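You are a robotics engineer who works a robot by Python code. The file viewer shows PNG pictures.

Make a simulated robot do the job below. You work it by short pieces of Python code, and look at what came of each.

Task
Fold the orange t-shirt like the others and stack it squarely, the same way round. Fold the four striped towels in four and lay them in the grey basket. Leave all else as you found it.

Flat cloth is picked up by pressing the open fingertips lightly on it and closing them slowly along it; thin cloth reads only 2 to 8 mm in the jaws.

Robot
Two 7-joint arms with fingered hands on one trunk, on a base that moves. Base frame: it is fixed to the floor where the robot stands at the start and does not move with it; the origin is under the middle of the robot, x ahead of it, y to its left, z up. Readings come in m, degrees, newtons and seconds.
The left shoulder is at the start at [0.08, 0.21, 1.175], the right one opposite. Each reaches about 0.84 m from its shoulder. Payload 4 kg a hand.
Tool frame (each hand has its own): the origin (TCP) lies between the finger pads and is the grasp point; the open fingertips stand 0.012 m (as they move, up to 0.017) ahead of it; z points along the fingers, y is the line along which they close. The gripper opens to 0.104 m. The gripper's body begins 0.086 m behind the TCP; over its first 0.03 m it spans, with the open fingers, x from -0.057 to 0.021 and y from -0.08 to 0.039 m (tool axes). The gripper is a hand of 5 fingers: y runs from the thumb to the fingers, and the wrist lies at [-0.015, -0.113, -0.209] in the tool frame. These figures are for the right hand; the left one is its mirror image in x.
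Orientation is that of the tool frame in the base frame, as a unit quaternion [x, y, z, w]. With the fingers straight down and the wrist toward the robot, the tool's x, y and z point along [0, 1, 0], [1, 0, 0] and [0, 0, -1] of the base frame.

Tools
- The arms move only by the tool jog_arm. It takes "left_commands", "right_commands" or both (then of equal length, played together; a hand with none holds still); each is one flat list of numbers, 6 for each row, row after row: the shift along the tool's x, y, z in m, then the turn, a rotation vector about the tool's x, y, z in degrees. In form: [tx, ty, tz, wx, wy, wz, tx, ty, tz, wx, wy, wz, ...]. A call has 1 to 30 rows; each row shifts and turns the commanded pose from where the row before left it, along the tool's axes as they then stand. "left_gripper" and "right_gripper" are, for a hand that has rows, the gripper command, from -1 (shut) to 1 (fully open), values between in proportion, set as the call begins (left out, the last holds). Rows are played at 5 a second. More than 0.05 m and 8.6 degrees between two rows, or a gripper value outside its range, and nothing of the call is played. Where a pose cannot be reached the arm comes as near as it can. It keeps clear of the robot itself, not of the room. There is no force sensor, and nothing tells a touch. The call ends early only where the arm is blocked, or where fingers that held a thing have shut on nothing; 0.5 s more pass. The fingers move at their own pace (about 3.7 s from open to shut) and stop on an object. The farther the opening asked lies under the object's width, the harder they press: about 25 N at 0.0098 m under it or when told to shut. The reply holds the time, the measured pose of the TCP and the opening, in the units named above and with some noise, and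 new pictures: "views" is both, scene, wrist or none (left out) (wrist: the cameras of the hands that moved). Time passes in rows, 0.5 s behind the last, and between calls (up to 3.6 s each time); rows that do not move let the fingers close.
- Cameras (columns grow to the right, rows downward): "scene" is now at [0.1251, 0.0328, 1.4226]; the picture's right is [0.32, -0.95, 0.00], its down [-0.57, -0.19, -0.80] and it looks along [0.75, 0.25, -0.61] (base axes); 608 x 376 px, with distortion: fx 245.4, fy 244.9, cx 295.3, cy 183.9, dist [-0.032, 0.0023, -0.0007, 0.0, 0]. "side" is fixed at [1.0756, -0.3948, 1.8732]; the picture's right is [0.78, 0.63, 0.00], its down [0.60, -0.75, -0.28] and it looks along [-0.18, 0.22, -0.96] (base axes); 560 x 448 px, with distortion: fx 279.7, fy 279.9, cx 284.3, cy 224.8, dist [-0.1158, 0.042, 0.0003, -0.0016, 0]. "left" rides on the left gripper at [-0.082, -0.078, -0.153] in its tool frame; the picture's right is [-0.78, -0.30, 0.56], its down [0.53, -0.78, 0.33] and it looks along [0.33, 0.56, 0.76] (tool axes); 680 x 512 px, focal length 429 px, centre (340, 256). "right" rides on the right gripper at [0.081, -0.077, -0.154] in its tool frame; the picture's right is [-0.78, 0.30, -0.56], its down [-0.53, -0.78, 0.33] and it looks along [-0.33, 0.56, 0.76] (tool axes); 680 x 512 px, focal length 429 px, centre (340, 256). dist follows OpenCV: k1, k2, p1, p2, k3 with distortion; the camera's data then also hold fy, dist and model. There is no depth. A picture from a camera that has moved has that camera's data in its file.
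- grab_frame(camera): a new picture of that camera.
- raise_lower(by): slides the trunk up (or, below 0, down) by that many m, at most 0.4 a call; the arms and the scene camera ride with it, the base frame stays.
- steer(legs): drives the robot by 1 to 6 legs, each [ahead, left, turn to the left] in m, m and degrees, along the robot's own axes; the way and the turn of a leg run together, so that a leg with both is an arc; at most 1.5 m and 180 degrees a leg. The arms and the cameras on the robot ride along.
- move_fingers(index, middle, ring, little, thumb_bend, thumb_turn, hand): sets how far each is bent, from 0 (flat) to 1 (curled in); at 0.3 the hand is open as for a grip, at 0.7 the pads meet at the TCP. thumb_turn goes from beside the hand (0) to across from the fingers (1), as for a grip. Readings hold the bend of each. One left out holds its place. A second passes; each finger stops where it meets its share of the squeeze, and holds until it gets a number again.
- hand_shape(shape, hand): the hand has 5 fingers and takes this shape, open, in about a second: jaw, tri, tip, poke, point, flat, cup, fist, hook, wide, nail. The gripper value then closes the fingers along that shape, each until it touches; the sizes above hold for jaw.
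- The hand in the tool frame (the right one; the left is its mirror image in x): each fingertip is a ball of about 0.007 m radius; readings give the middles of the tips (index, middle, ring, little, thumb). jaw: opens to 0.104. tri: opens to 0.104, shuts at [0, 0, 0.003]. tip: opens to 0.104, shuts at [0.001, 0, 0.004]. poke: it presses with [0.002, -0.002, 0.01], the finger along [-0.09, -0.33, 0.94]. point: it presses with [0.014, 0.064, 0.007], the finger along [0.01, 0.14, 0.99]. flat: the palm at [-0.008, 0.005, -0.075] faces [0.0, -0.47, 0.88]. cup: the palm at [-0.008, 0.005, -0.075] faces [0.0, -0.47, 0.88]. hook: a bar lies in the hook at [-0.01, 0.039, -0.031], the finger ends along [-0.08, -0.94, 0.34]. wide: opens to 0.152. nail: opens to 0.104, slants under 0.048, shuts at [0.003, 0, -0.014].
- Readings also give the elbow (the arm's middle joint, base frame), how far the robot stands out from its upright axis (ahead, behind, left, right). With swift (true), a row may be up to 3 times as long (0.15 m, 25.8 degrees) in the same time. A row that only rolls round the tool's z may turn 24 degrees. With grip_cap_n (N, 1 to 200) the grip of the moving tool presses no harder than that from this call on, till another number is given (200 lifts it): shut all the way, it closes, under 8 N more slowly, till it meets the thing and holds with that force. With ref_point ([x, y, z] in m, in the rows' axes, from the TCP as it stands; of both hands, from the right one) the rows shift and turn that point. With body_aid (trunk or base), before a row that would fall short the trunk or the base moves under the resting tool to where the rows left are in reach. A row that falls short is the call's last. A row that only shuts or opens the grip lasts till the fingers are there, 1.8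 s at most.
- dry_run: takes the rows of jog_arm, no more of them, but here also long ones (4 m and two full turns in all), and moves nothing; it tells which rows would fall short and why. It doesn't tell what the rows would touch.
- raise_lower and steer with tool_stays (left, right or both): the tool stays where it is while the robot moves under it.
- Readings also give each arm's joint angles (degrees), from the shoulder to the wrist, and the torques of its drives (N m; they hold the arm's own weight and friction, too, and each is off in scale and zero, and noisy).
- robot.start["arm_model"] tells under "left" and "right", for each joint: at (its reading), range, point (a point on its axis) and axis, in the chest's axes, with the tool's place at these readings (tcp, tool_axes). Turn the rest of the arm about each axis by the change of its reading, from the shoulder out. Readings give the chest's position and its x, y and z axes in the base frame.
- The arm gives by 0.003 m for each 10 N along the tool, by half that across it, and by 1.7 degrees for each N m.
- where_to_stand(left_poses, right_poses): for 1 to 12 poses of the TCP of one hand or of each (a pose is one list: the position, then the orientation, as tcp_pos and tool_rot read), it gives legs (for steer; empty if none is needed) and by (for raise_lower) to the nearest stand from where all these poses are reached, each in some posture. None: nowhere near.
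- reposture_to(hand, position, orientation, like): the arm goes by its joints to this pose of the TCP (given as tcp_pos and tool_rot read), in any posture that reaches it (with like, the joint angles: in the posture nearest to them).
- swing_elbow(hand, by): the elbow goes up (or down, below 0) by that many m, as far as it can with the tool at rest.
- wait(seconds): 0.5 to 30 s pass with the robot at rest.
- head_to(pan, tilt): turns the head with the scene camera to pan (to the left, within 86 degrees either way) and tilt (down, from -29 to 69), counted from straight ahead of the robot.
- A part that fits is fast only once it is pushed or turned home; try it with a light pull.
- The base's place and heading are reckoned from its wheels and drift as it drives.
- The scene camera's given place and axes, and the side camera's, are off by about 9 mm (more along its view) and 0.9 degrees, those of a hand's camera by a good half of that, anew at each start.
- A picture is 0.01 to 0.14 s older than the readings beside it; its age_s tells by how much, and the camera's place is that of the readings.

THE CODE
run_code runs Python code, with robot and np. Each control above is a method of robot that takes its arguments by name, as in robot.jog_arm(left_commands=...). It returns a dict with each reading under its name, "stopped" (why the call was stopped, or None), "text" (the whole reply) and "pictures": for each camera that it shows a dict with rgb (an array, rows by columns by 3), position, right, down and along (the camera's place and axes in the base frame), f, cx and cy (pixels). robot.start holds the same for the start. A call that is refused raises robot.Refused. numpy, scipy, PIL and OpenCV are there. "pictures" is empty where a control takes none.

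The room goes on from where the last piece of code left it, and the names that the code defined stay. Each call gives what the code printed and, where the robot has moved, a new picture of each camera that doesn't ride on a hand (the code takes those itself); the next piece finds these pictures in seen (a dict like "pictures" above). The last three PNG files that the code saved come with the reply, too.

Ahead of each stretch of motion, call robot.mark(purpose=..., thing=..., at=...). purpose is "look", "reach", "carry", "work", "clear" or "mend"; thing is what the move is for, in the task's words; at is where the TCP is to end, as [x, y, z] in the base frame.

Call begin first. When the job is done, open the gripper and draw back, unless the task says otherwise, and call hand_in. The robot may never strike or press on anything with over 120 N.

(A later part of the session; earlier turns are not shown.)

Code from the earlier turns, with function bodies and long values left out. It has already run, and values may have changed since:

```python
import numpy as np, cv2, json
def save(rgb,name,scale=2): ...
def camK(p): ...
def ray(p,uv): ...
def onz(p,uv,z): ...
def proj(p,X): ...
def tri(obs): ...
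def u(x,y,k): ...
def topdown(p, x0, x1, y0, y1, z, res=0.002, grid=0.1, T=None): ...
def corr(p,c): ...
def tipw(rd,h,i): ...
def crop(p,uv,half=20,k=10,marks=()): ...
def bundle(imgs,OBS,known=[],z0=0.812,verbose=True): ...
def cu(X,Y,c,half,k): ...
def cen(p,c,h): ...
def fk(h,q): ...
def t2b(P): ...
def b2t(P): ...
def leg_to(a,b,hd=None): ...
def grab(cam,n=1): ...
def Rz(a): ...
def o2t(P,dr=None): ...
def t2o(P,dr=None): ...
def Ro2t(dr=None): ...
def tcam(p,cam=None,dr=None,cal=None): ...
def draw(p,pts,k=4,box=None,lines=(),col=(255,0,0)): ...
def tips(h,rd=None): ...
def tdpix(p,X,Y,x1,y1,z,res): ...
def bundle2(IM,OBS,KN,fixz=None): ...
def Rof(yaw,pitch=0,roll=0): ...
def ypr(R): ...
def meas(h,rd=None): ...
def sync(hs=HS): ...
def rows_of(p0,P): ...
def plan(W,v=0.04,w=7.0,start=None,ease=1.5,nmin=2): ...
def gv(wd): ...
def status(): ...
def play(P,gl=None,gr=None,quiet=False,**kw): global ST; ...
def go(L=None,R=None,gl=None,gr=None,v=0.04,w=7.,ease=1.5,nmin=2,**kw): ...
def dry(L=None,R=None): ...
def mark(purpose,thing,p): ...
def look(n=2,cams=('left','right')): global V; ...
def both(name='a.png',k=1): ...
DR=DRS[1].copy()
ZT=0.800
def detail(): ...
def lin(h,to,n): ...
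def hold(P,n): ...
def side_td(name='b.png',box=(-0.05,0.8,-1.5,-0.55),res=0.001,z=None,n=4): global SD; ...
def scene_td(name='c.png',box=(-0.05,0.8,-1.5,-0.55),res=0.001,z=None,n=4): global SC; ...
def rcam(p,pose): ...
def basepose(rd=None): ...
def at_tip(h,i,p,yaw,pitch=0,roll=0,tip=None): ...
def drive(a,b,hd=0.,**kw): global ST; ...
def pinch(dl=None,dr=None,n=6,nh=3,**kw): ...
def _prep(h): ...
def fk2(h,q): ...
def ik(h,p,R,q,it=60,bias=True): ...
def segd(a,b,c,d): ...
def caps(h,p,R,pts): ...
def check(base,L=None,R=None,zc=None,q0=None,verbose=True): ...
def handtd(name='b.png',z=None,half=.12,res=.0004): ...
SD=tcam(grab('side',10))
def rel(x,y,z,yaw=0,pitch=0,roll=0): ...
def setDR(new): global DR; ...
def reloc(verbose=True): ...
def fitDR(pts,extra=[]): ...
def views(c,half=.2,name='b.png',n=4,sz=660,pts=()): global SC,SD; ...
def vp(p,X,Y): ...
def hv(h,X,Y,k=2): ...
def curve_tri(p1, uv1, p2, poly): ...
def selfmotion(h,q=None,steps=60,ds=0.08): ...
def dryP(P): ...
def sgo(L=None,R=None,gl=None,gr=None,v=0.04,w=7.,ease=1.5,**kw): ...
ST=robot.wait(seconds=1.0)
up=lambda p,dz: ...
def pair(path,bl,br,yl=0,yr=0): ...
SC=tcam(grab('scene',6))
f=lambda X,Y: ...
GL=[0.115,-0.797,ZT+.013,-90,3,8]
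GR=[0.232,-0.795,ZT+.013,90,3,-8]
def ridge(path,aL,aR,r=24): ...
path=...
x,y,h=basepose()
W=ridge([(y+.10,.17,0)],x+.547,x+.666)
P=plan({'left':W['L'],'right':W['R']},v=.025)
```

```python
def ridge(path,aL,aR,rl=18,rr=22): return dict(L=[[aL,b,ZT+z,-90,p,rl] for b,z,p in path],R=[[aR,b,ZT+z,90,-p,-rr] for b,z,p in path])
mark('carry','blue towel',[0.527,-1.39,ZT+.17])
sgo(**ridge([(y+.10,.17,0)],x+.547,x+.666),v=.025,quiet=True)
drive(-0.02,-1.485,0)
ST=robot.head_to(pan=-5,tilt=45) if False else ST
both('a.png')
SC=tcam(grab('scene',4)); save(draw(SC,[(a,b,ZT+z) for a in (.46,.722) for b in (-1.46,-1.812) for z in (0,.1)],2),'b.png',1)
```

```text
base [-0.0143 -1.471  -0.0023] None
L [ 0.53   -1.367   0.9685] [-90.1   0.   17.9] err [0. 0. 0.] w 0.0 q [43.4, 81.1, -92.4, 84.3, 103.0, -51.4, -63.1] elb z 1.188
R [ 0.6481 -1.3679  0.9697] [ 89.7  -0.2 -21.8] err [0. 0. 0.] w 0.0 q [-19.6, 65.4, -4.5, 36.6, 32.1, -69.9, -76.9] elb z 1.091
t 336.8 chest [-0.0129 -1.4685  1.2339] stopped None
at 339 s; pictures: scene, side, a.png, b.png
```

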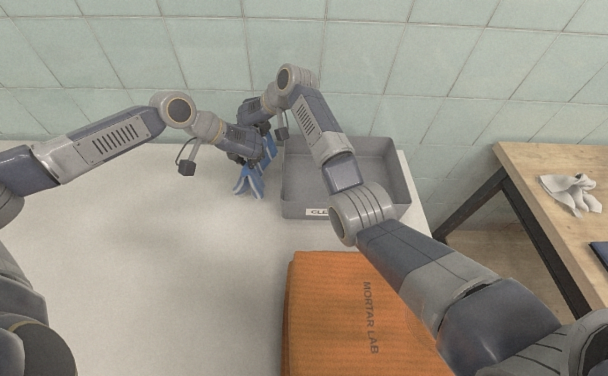

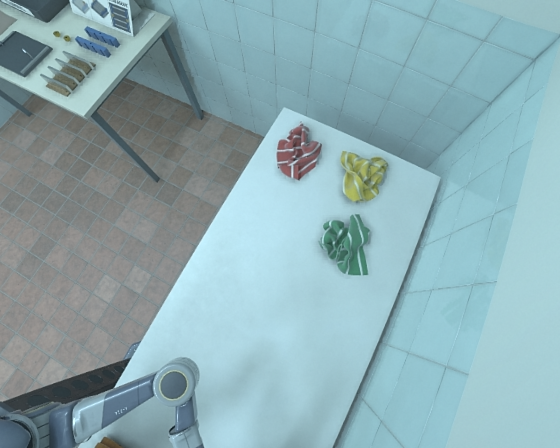

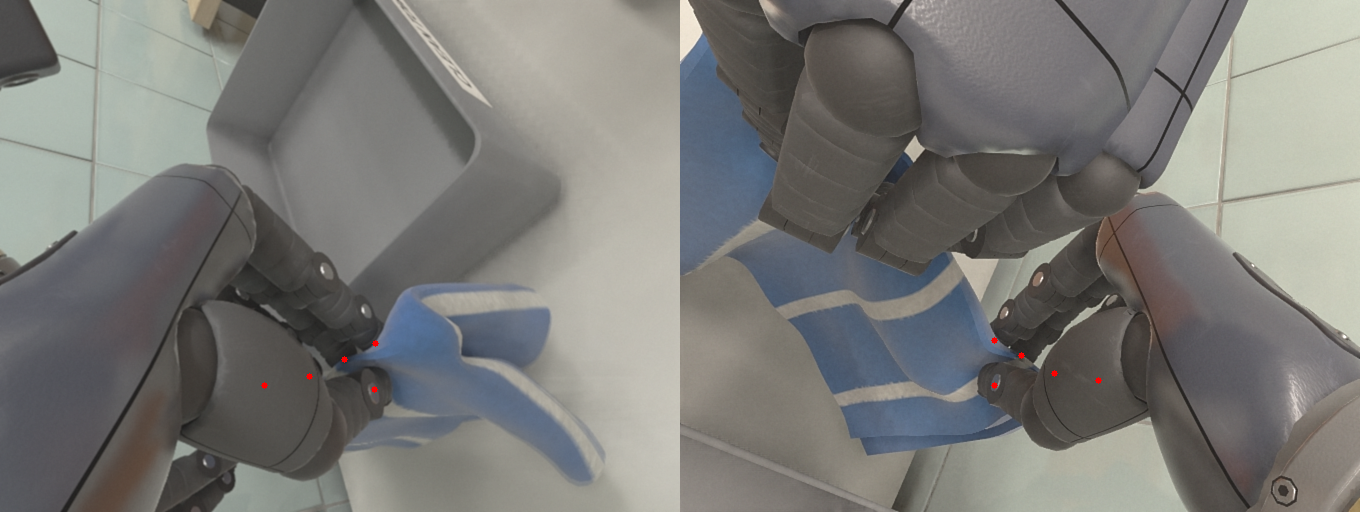

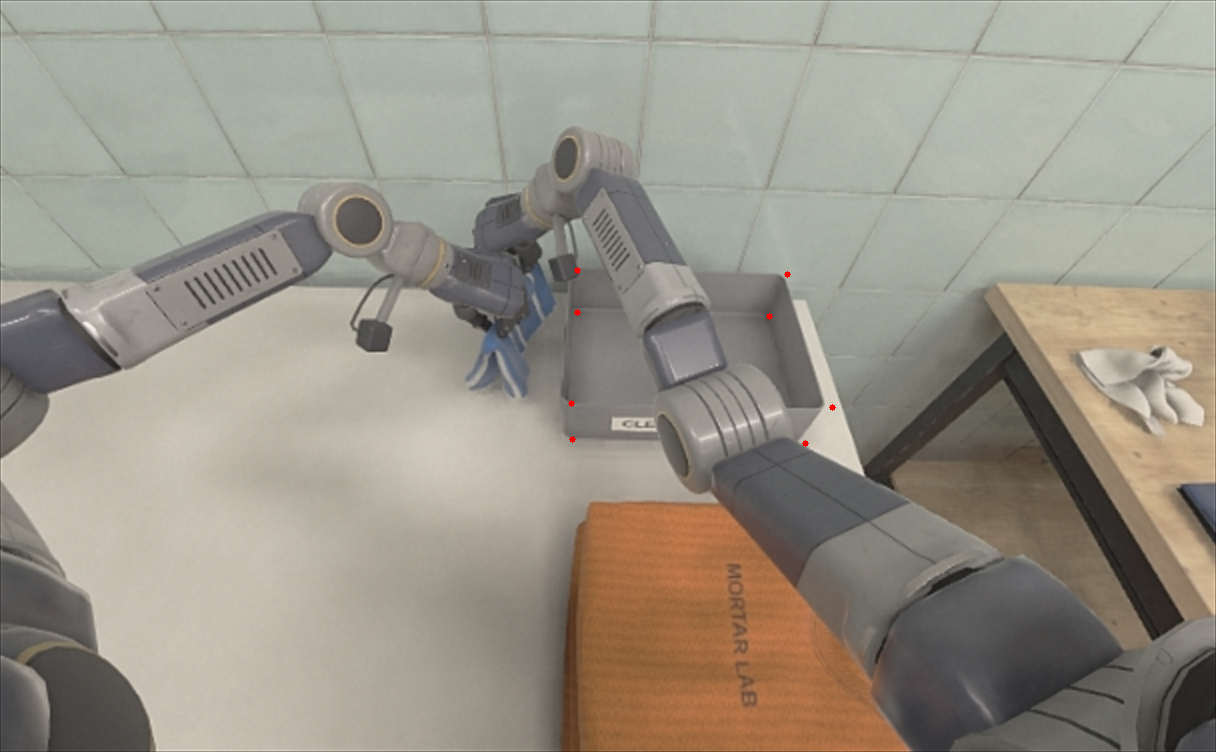

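```python
print('DR before',DR); setDR(fitDR(reloc())); print('DR',DR, basepose()); status()
SC=tcam(grab('scene',4)); look(2)
BK=dict(a0=.462,a1=.724,b0=-1.458,b1=-1.812,h=.1)
def bkpts(): return [(a,b,ZT+z) for a in np.linspace(BK['a0'],BK['a1'],6) for b in (BK['b0'],BK['b1']) for z in (0,BK['h'])]+[(a,b,ZT+z) for a in (BK['a0'],BK['a1']) for b in np.linspace(BK['b0'],BK['b1'],8) for z in (0,BK['h'])]
save(draw(SC,bkpts(),6,(220,120,430,235)),'a.png',1)
save(draw(V['left'],bkpts(),2),'b.png',1)
```

```text
DR before [0.0013 0.0005 0.0003]
DR [-0.0027 -0.0019 -0.0124] [-0.0239 -1.4769 -0.0151]
L [ 0.5216 -1.3798  0.9685] [-90.8   0.   17.9] err [0. 0. 0.] w 0.0 q [43.4, 81.1, -92.4, 84.3, 103.0, -51.4, -63.1] elb z 1.188
R [ 0.6397 -1.3822  0.9697] [ 89.   -0.2 -21.8] err [0. 0. 0.] w 0.0 q [-19.6, 65.4, -4.5, 36.6, 32.1, -69.9, -76.9] elb z 1.091
t 336.8 chest [-0.0225 -1.4744  1.2339] stopped None
at 339 s; pictures: a.png, b.png
```

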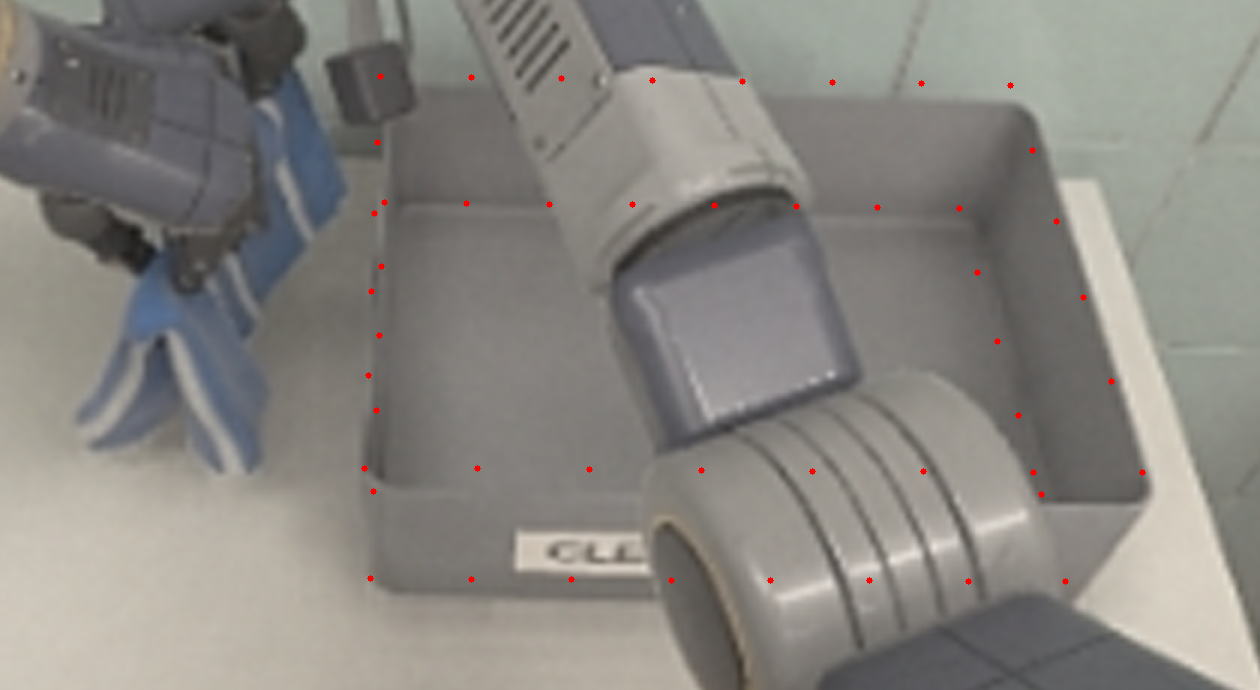

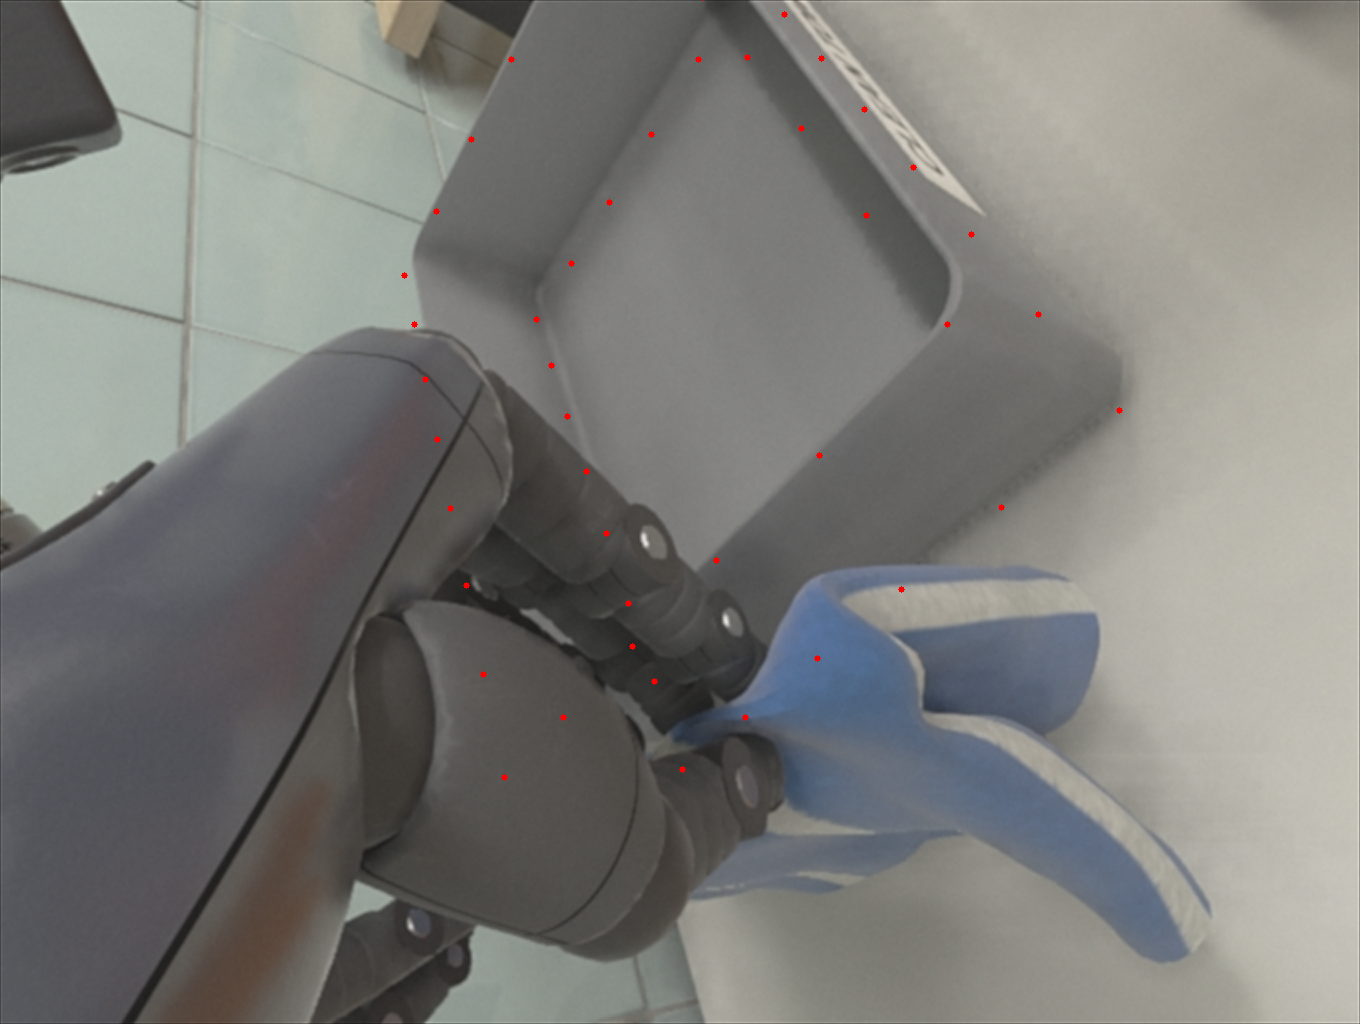

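```python
BK=dict(a0=.448,a1=.711,b0=-1.459,b1=-1.82,h=.098)
path=[(-1.425,.145,-4),(-1.47,.134,-8),(-1.53,.118,-10),(-1.585,.08,-8),(-1.635,.045,-4)]
mark('carry','blue towel',[0.518,-1.74,ZT+.03])
sgo(**ridge(path,0.518,0.636),v=.018)
both('a.png')
SC=tcam(grab('scene',2)); save(draw(SC,[],6,(250,110,430,235)),'b.png',1)
```

```text
L [ 0.5178 -1.6368  0.8456] [-90.2  -4.1  17.8] err [-0.2 -1.8  0.6] w 0.0 q [-5.0, 72.6, -99.5, 52.7, 86.3, -35.5, -38.6] elb z 1.148
R [ 0.6353 -1.6373  0.8443] [ 89.7   4.3 -21.8] err [-0.7 -2.3 -0.7] w 0.0 q [6.7, 51.4, 3.0, 35.9, 43.1, -76.9, -112.2] elb z 1.032
t 343.8 chest [-0.0226 -1.4778  1.2342] stopped None
at 344 s; pictures: scene, side, a.png, b.png
```

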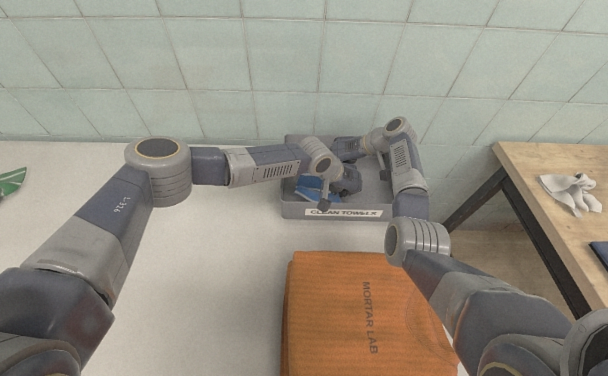

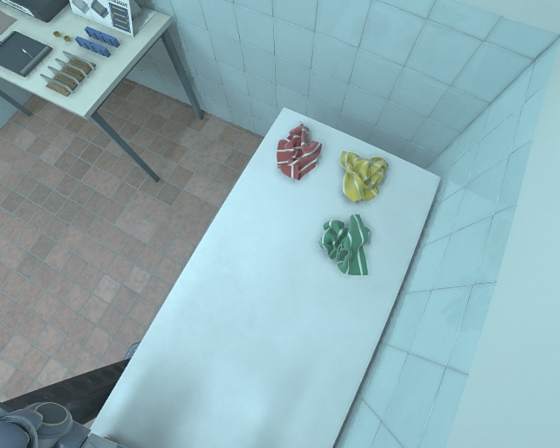

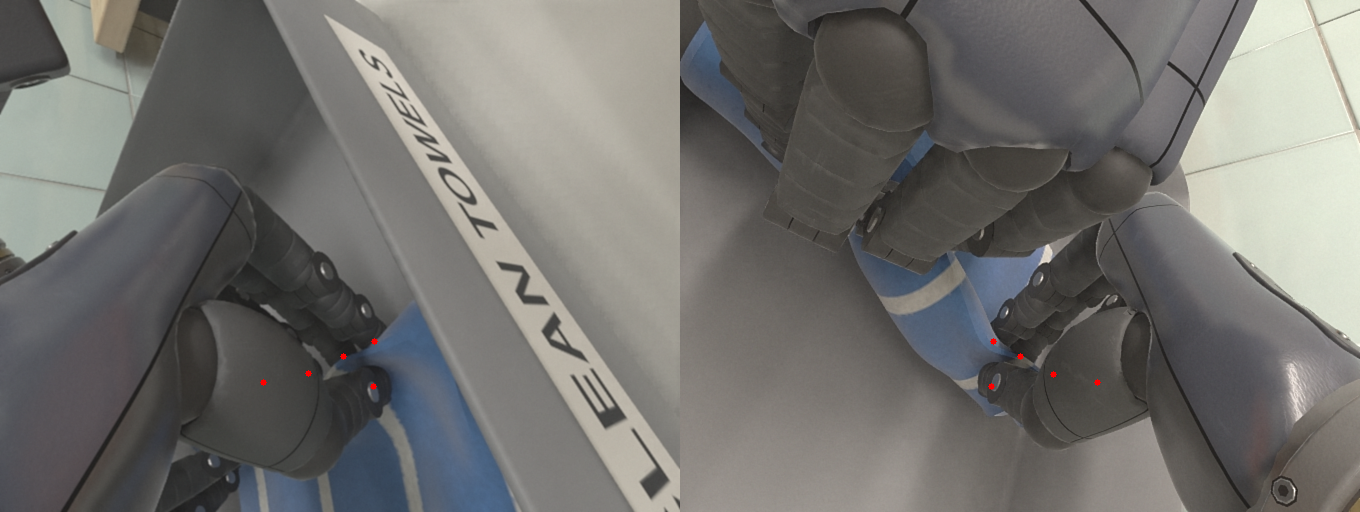

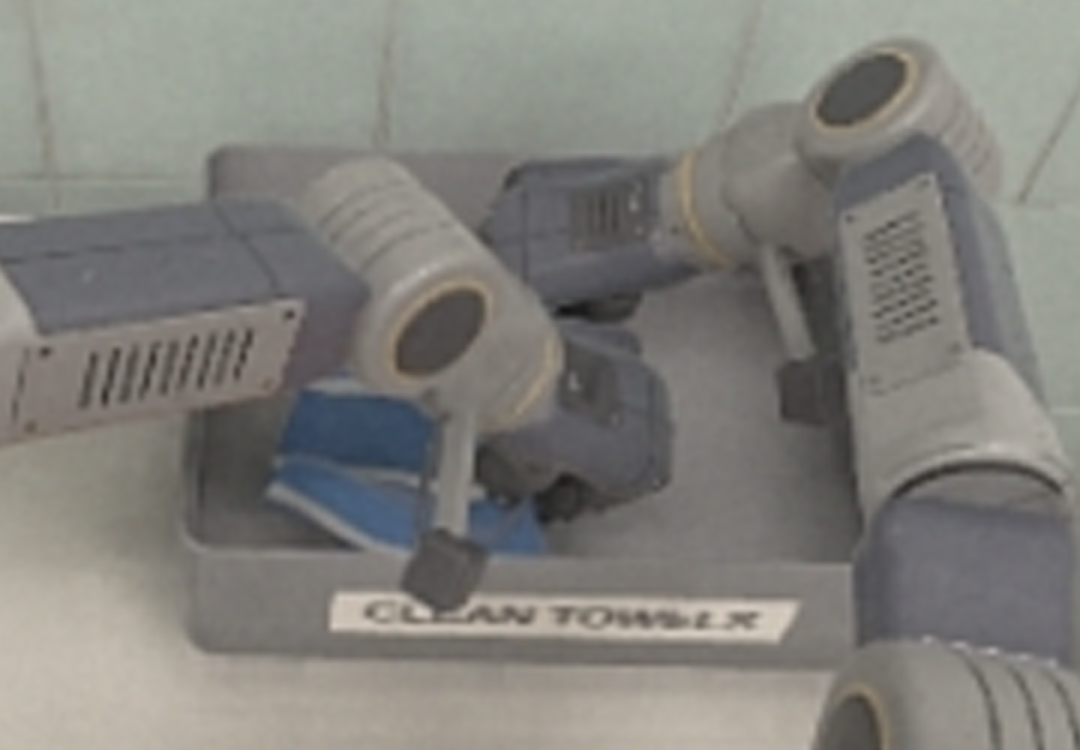

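```python
sgo(**ridge([(-1.68,.038,2),(-1.732,.034,8)],0.518,0.636),v=.018,quiet=True)
mark('clear','blue towel',[0.5,-1.70,ZT+.2])
sgo(**ridge([(-1.745,.036,11),(-1.754,.042,14),(-1.752,.075,14)],0.518,0.636),gl=.036,gr=.036,v=[.004,.005,.015])
both('a.png')
SC=tcam(grab('scene',2)); save(draw(SC,[],6,(250,110,430,235)),'b.png',1)
```

```text
L [ 0.5175 -1.7537  0.8746] [-90.1  13.8  17.7] err [-0.5 -1.7 -0.4] w 0.0348 q [-18.0, 66.7, -82.5, 37.6, 97.9, -26.3, -56.6] elb z 1.113
R [ 0.635  -1.7539  0.874 ] [ 90.  -13.6 -22.1] err [-1.  -1.9 -1. ] w 0.0355 q [14.7, 55.4, -4.3, 40.5, 31.6, -83.2, -112.7] elb z 1.047
t 349.0 chest [-0.0225 -1.4784  1.2339] stopped None
at 349 s; pictures: scene, side, a.png, b.png
```

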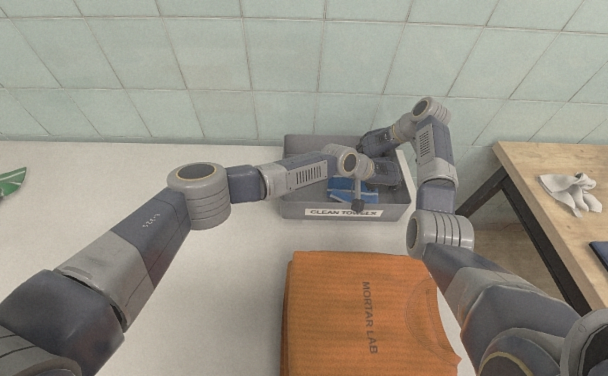

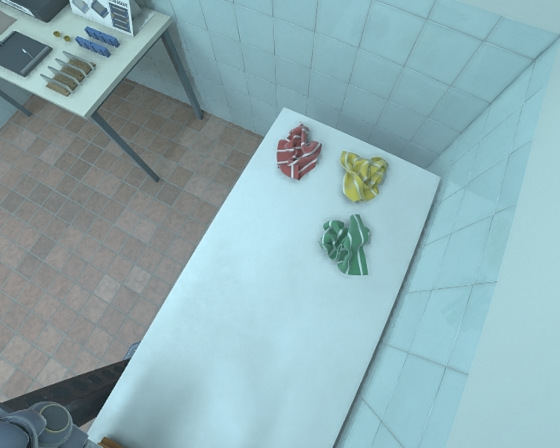

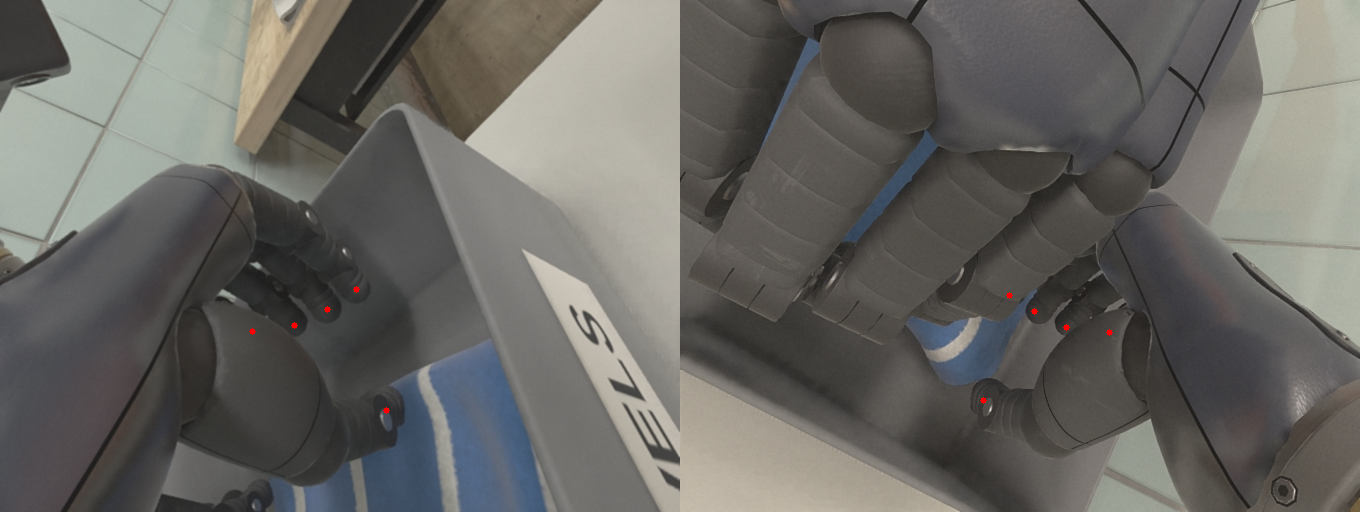

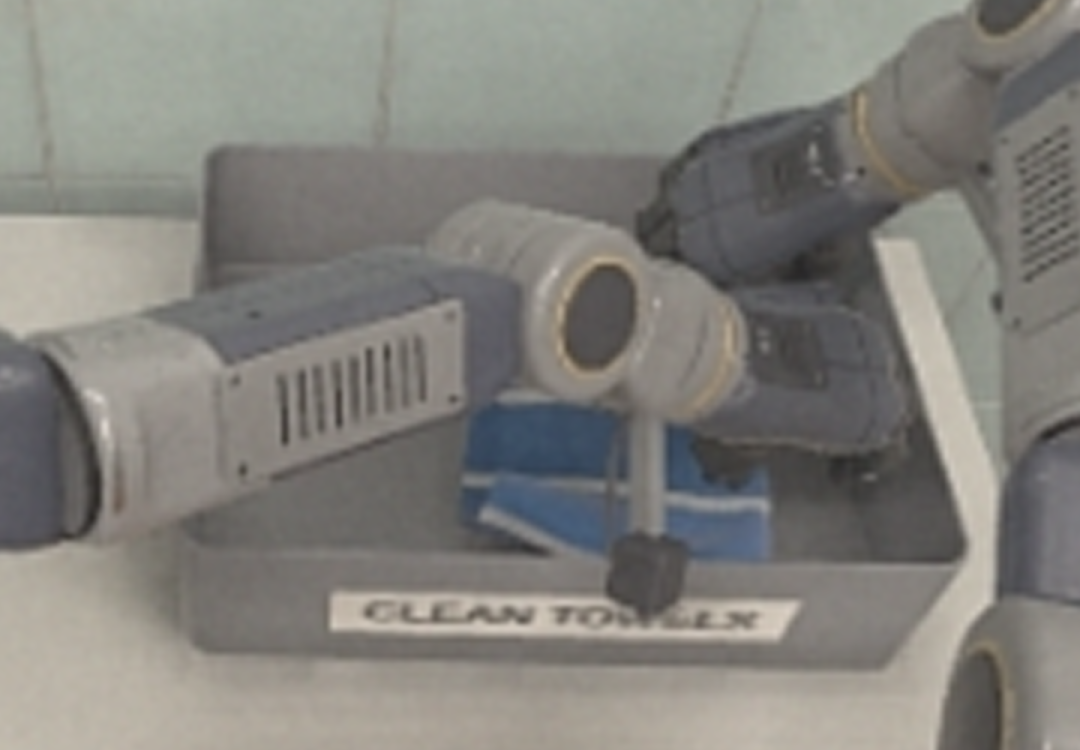

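```python
sgo(L=[[0.512,-1.745,ZT+.13,-88,8,15],[0.49,-1.62,ZT+.19,-75,0,8]],R=[[0.63,-1.752,ZT+.13,88,-8,-22],[0.60,-1.79,ZT+.19,70,-5,-15]],v=.03)
both('a.png')
SC=tcam(grab('scene',4)); save(draw(SC,[],6,(250,110,430,235)),'b.png',1)
save(np.hstack([topdown(p,.43,.73,-1.83,-1.55,ZT+.022,res=.0006,grid=.05) for p in (SC,V['left'],V['right'])]),'c.png',1)
```

```text
L [ 0.4896 -1.6219  0.9906] [-75.4  -0.1   8.1] err [-0.4 -1.9  0.6] w 0.0348 q [4.1, 90.6, -97.5, 72.5, 89.0, -45.4, -7.4] elb z 1.239
R [ 0.599  -1.7919  0.9897] [ 69.7  -4.9 -15. ] err [-1.  -1.9 -0.3] w 0.0355 q [19.0, 58.4, 1.9, 57.3, 31.3, -100.2, -86.4] elb z 1.059
t 351.3 chest [-0.0226 -1.4781  1.2335] stopped None
at 351 s; pictures: scene, side, a.png, b.png, c.png
```

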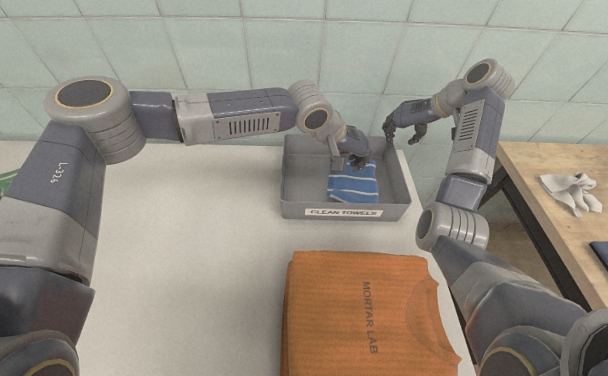

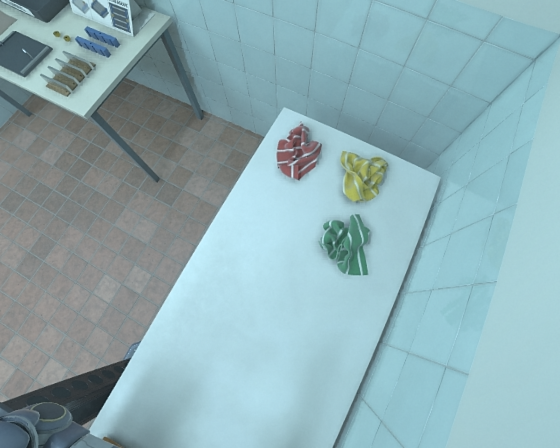

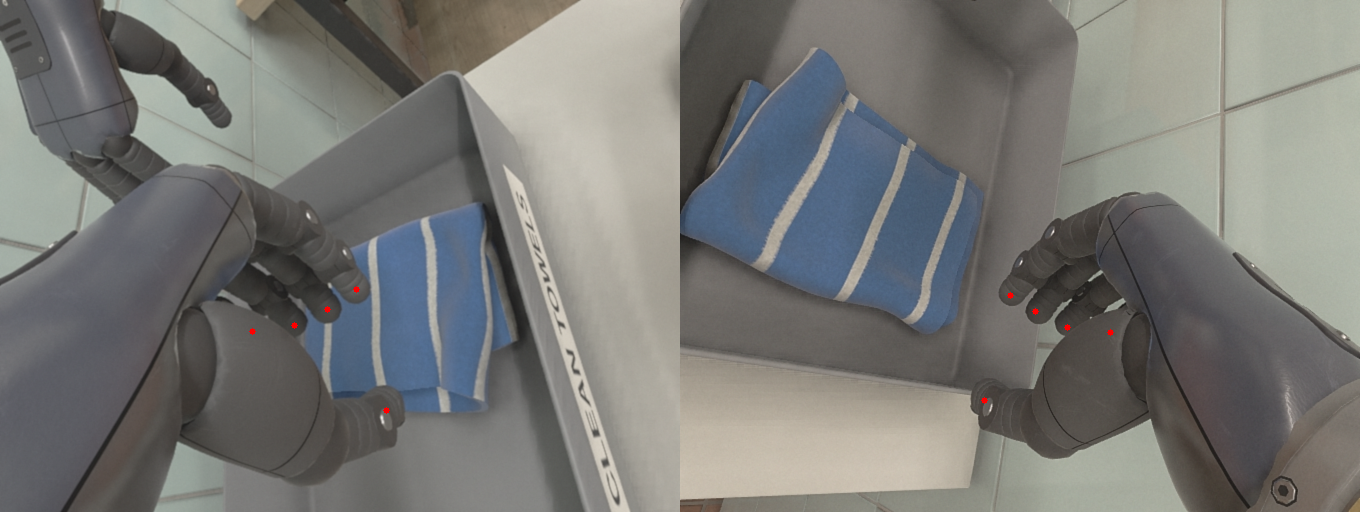

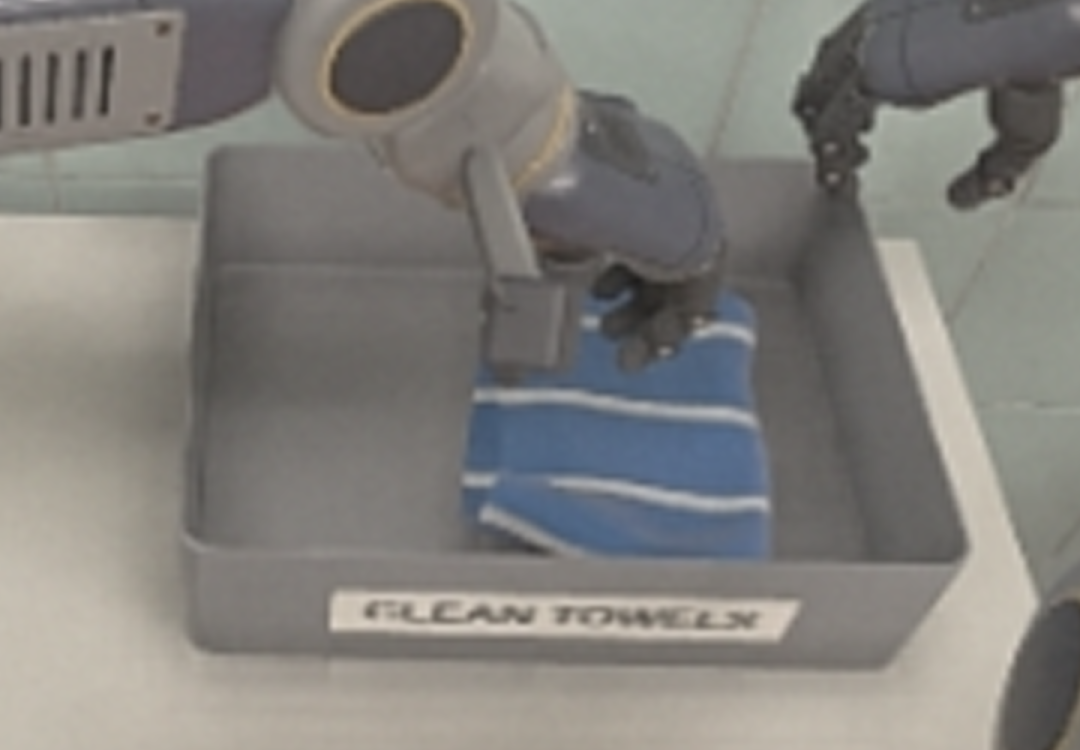

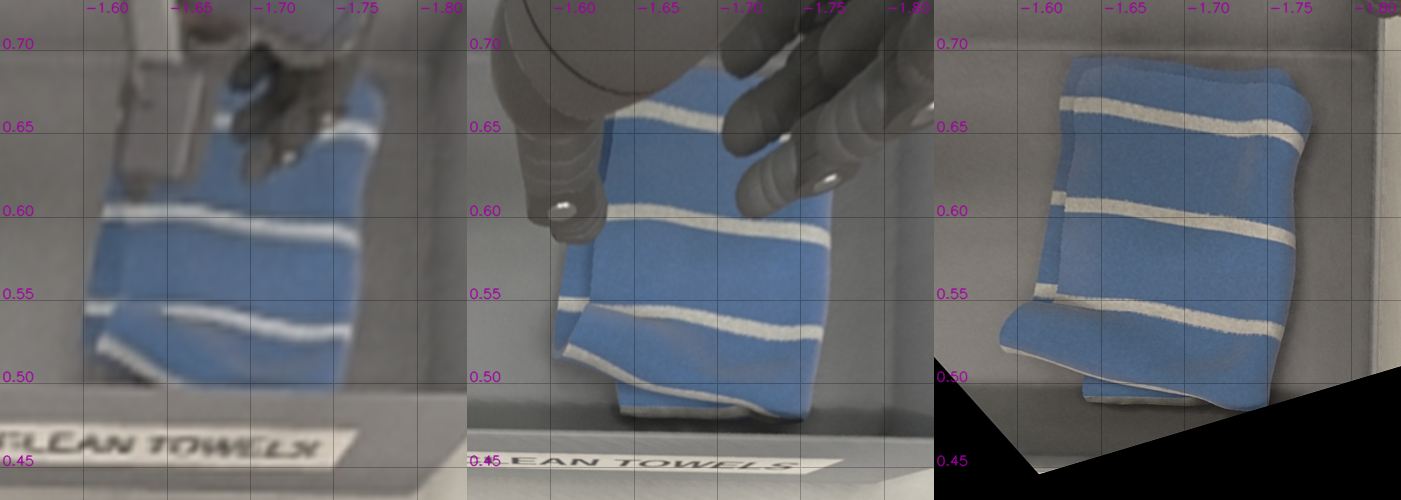

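```python
print(tri([hv('left',483,401,1),hv('right',133,48,1)]))
print(tri([hv('left',441,386,1),hv('right',166,92,1)]))
print(tri([hv('left',517,341,1),hv('right',68,80,1)]))
print(tri([hv('left',383,386,1),hv('right',227,145,1)]))
save(np.hstack([draw(V['left'],[],4,(370,280,530,440)),draw(V['right'],[],4,(40,20,200,180))]),'a.png',1)
```

```text
(array([ 0.5144, -1.6048,  0.8373]), [0.0034, 0.0034])
(array([ 0.5443, -1.6205,  0.834 ]), [0.003, 0.003])
(array([ 0.4877, -1.6407,  0.819 ]), [0.0039, 0.0039])
(array([ 0.6025, -1.6314,  0.826 ]), [0.0038, 0.0038])
at 351 s; pictures: a.png
```

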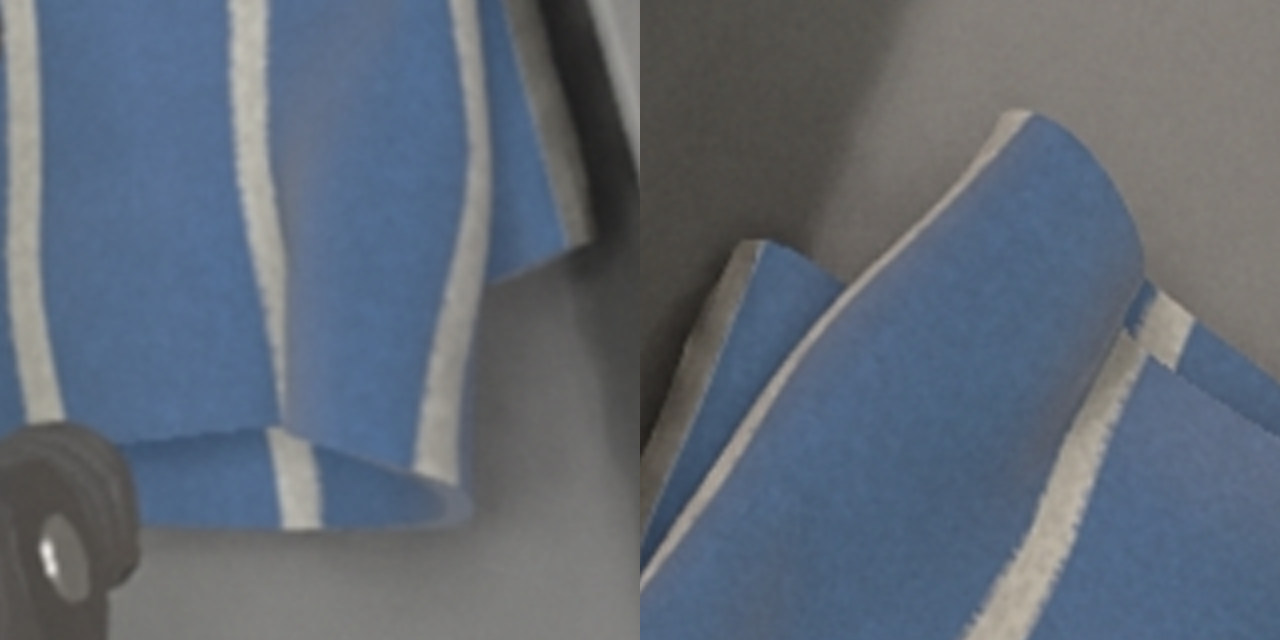

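```python
mark('work','blue towel corner',[0.503,-1.647,ZT+.033])
WL=[[0.545,-1.645,ZT+.09,-86,0,8],[0.549,-1.647,ZT+.039,-88,0,6],[0.525,-1.647,ZT+.033,-88,0,5],[0.504,-1.647,ZT+.032,-88,0,4],[0.506,-1.645,ZT+.08,-86,0,4],[0.50,-1.60,ZT+.17,-70,0,4]]
WR=[[0.55,-1.80,ZT+.2,50,-2,-10],[0.52,-1.80,ZT+.2,38,0,-7],[0.50,-1.80,ZT+.2,28,0,-4],[0.49,-1.80,ZT+.2,20,0,-2],[0.48,-1.79,ZT+.2,12,0,0],[0.47,-1.78,ZT+.2,5,0,0]]
q=check((-0.024,-1.477,-.9),L=WL,R=WR)
sgo(L=WL,R=WR,v=[.03,.015,.008,.008,.02,.03])
both('a.png')
SC=tcam(grab('scene',4))
save(np.hstack([topdown(p,.43,.73,-1.83,-1.55,ZT+.022,res=.0006,grid=.05) for p in (SC,V['left'])]),'c.png',1)
```

```text
0 l err 0.000 lim j4  37 d 0.55 elbz 1.07 body 0.40 | r err 0.000 lim j6  30 d 0.45 elbz 1.07 body 0.35 | gap 0.081
1 l err 0.000 lim j4  21 d 0.58 elbz 1.07 body 0.43 | r err 0.000 lim j6  33 d 0.41 elbz 1.06 body 0.33 | gap 0.105
2 l err 0.000 lim j4  31 d 0.56 elbz 1.04 body 0.42 | r err 0.000 lim j6  33 d 0.39 elbz 1.06 body 0.31 | gap 0.110
3 l err 0.000 lim j4  38 d 0.55 elbz 1.03 body 0.40 | r err 0.000 lim j6  32 d 0.37 elbz 1.05 body 0.29 | gap 0.112
4 l err 0.000 lim j4  45 d 0.53 elbz 1.04 body 0.37 | r err 0.000 lim j6  31 d 0.35 elbz 1.04 body 0.27 | gap 0.087
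5 l err 0.000 lim j6  38 d 0.47 elbz 1.05 body 0.32 | r err 0.000 lim j6  30 d 0.33 elbz 1.04 body 0.25 | gap 0.101
L [ 0.4992 -1.6019  0.9713] [-70.2  -0.1   3.8] err [-0.8 -1.9  1.3] w 0.0348 q [6.8, 88.6, -98.6, 71.2, 91.3, -44.2, -6.3] elb z 1.228
R [ 0.4688 -1.7817  0.9995] [4.9 0.1 0.4] err [-1.2 -1.7 -0.5] w 0.0355 q [11.5, 33.1, 11.5, 106.7, 11.3, -105.8, -22.2] elb z 0.971
t 355.9 chest [-0.023  -1.4779  1.2328] stopped None
at 356 s; pictures: scene, side, a.png, c.png
```

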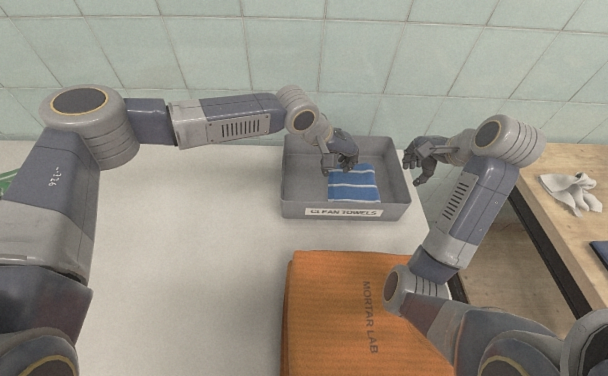

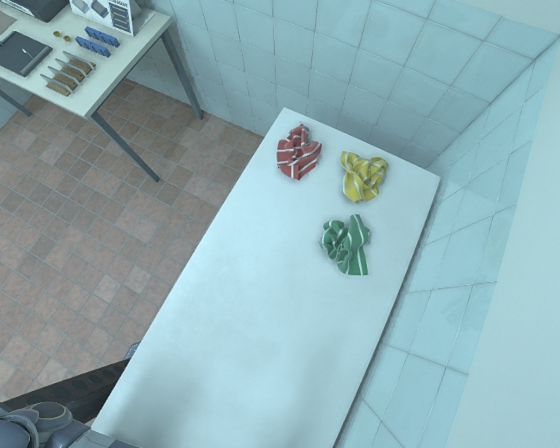

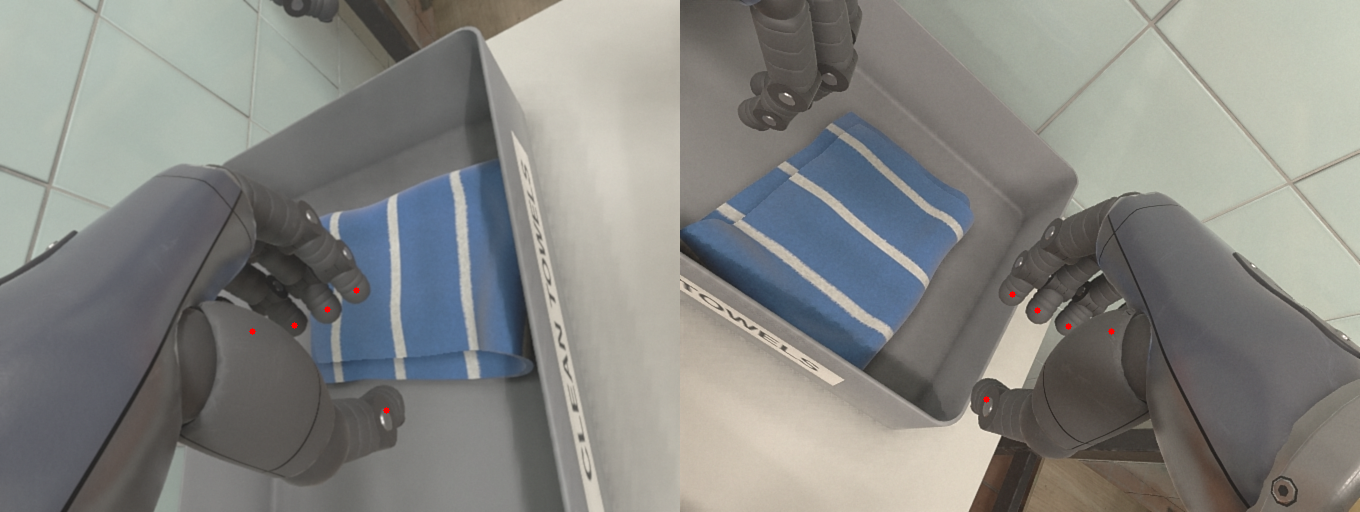

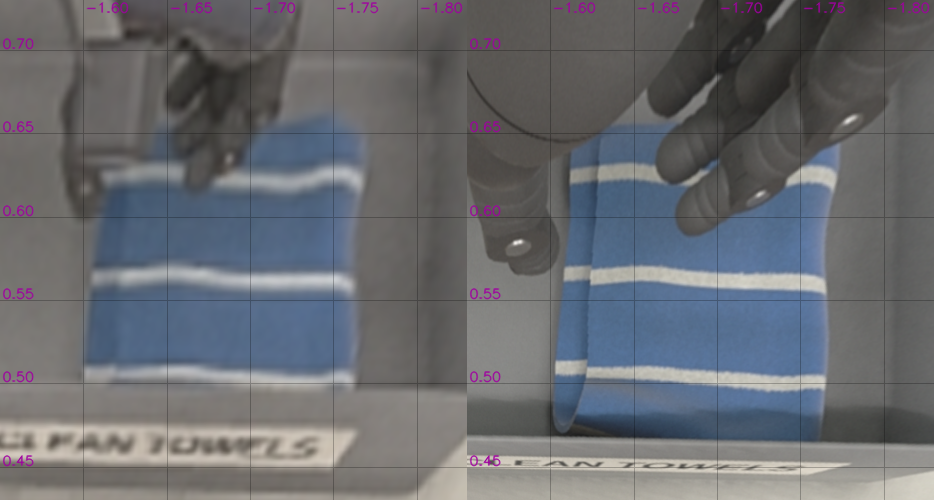

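```python
side_td('b.png',box=(0.36,0.68,-0.62,-0.28),res=0.0004,z=ZT+.015,n=10)
side_td('c.png',box=(0.02,0.60,-0.35,0.0),res=0.0005,z=ZT+.015,n=10)
```

```text
at 356 s; pictures: b.png, c.png
```

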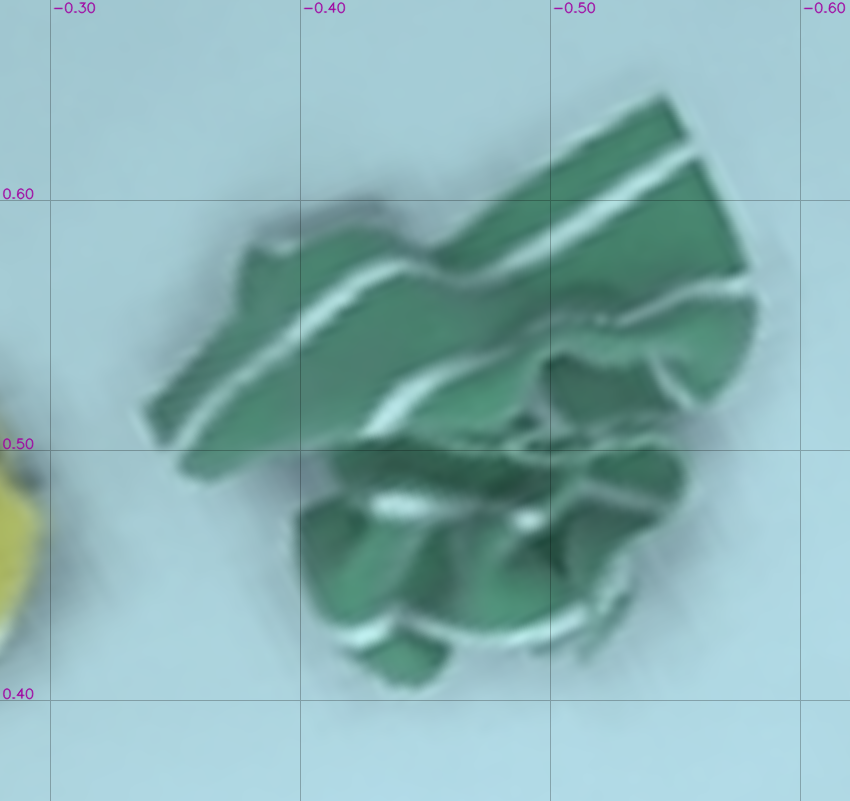

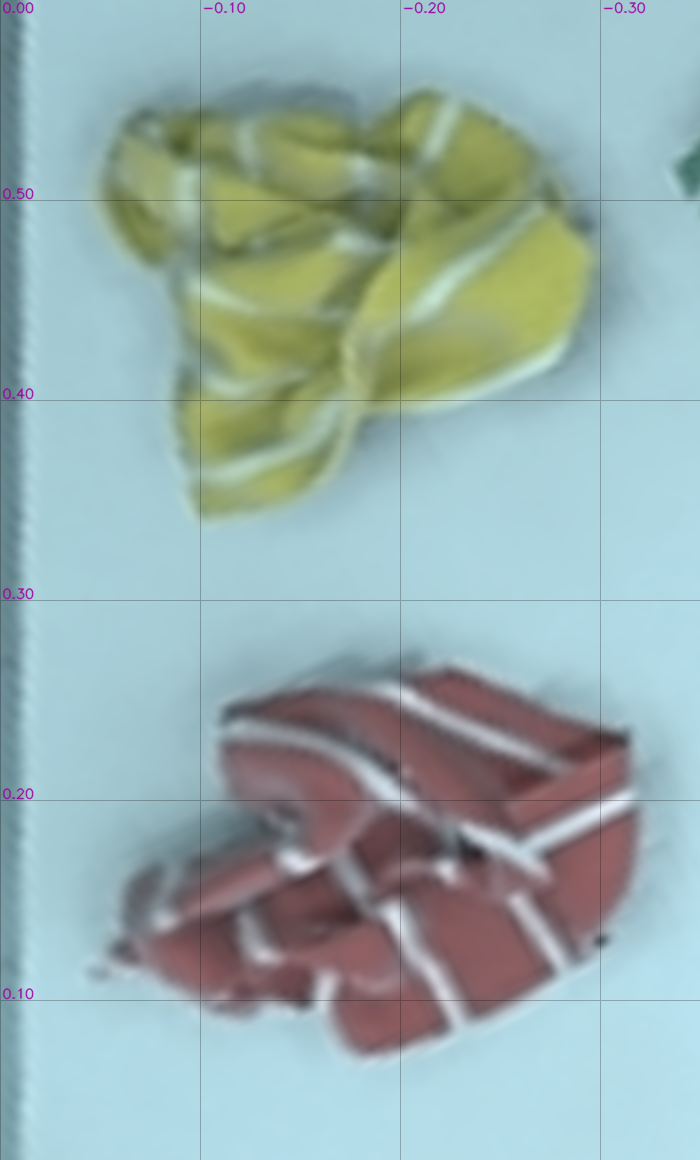

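```python
mark('reach','green towel',[0.42,-0.52,ZT+.04])
drive(-0.15,-0.70,0)
setDR(fitDR(reloc())); print('DR',DR, basepose()); status()
views((0.48,-0.47,ZT+.02),0.17,'c.png',n=6)
```

```text
base [-0.1553 -0.7102  0.0006] None
L [ 0.3721 -0.8308  0.9708] [-69.4  -0.2   3.8] err [0. 0. 0.] w 0.0348 q [6.7, 88.4, -98.6, 71.1, 91.3, -44.2, -6.5] elb z 1.228
R [ 0.3445 -1.0111  0.9994] [5.7 0.  0.3] err [0. 0. 0.] w 0.0355 q [11.5, 33.1, 11.4, 106.7, 11.2, -105.7, -22.2] elb z 0.971
t 360.2 chest [-0.152  -0.7147  1.233 ] stopped None
DR [-0.0009 -0.0019  0.0026] [-0.1583 -0.7082  0.0157]
L [ 0.3708 -0.8209  0.9708] [-68.6  -0.2   3.8] err [0. 0. 0.] w 0.0348 q [6.7, 88.4, -98.6, 71.1, 91.3, -44.2, -6.5] elb z 1.228
R [ 0.346  -1.0015  0.9994] [6.6 0.  0.3] err [0. 0. 0.] w 0.0355 q [11.5, 33.1, 11.4, 106.7, 11.2, -105.7, -22.2] elb z 0.971
t 360.2 chest [-0.155  -0.7126  1.233 ] stopped None
at 360 s; pictures: scene, side, c.png
```

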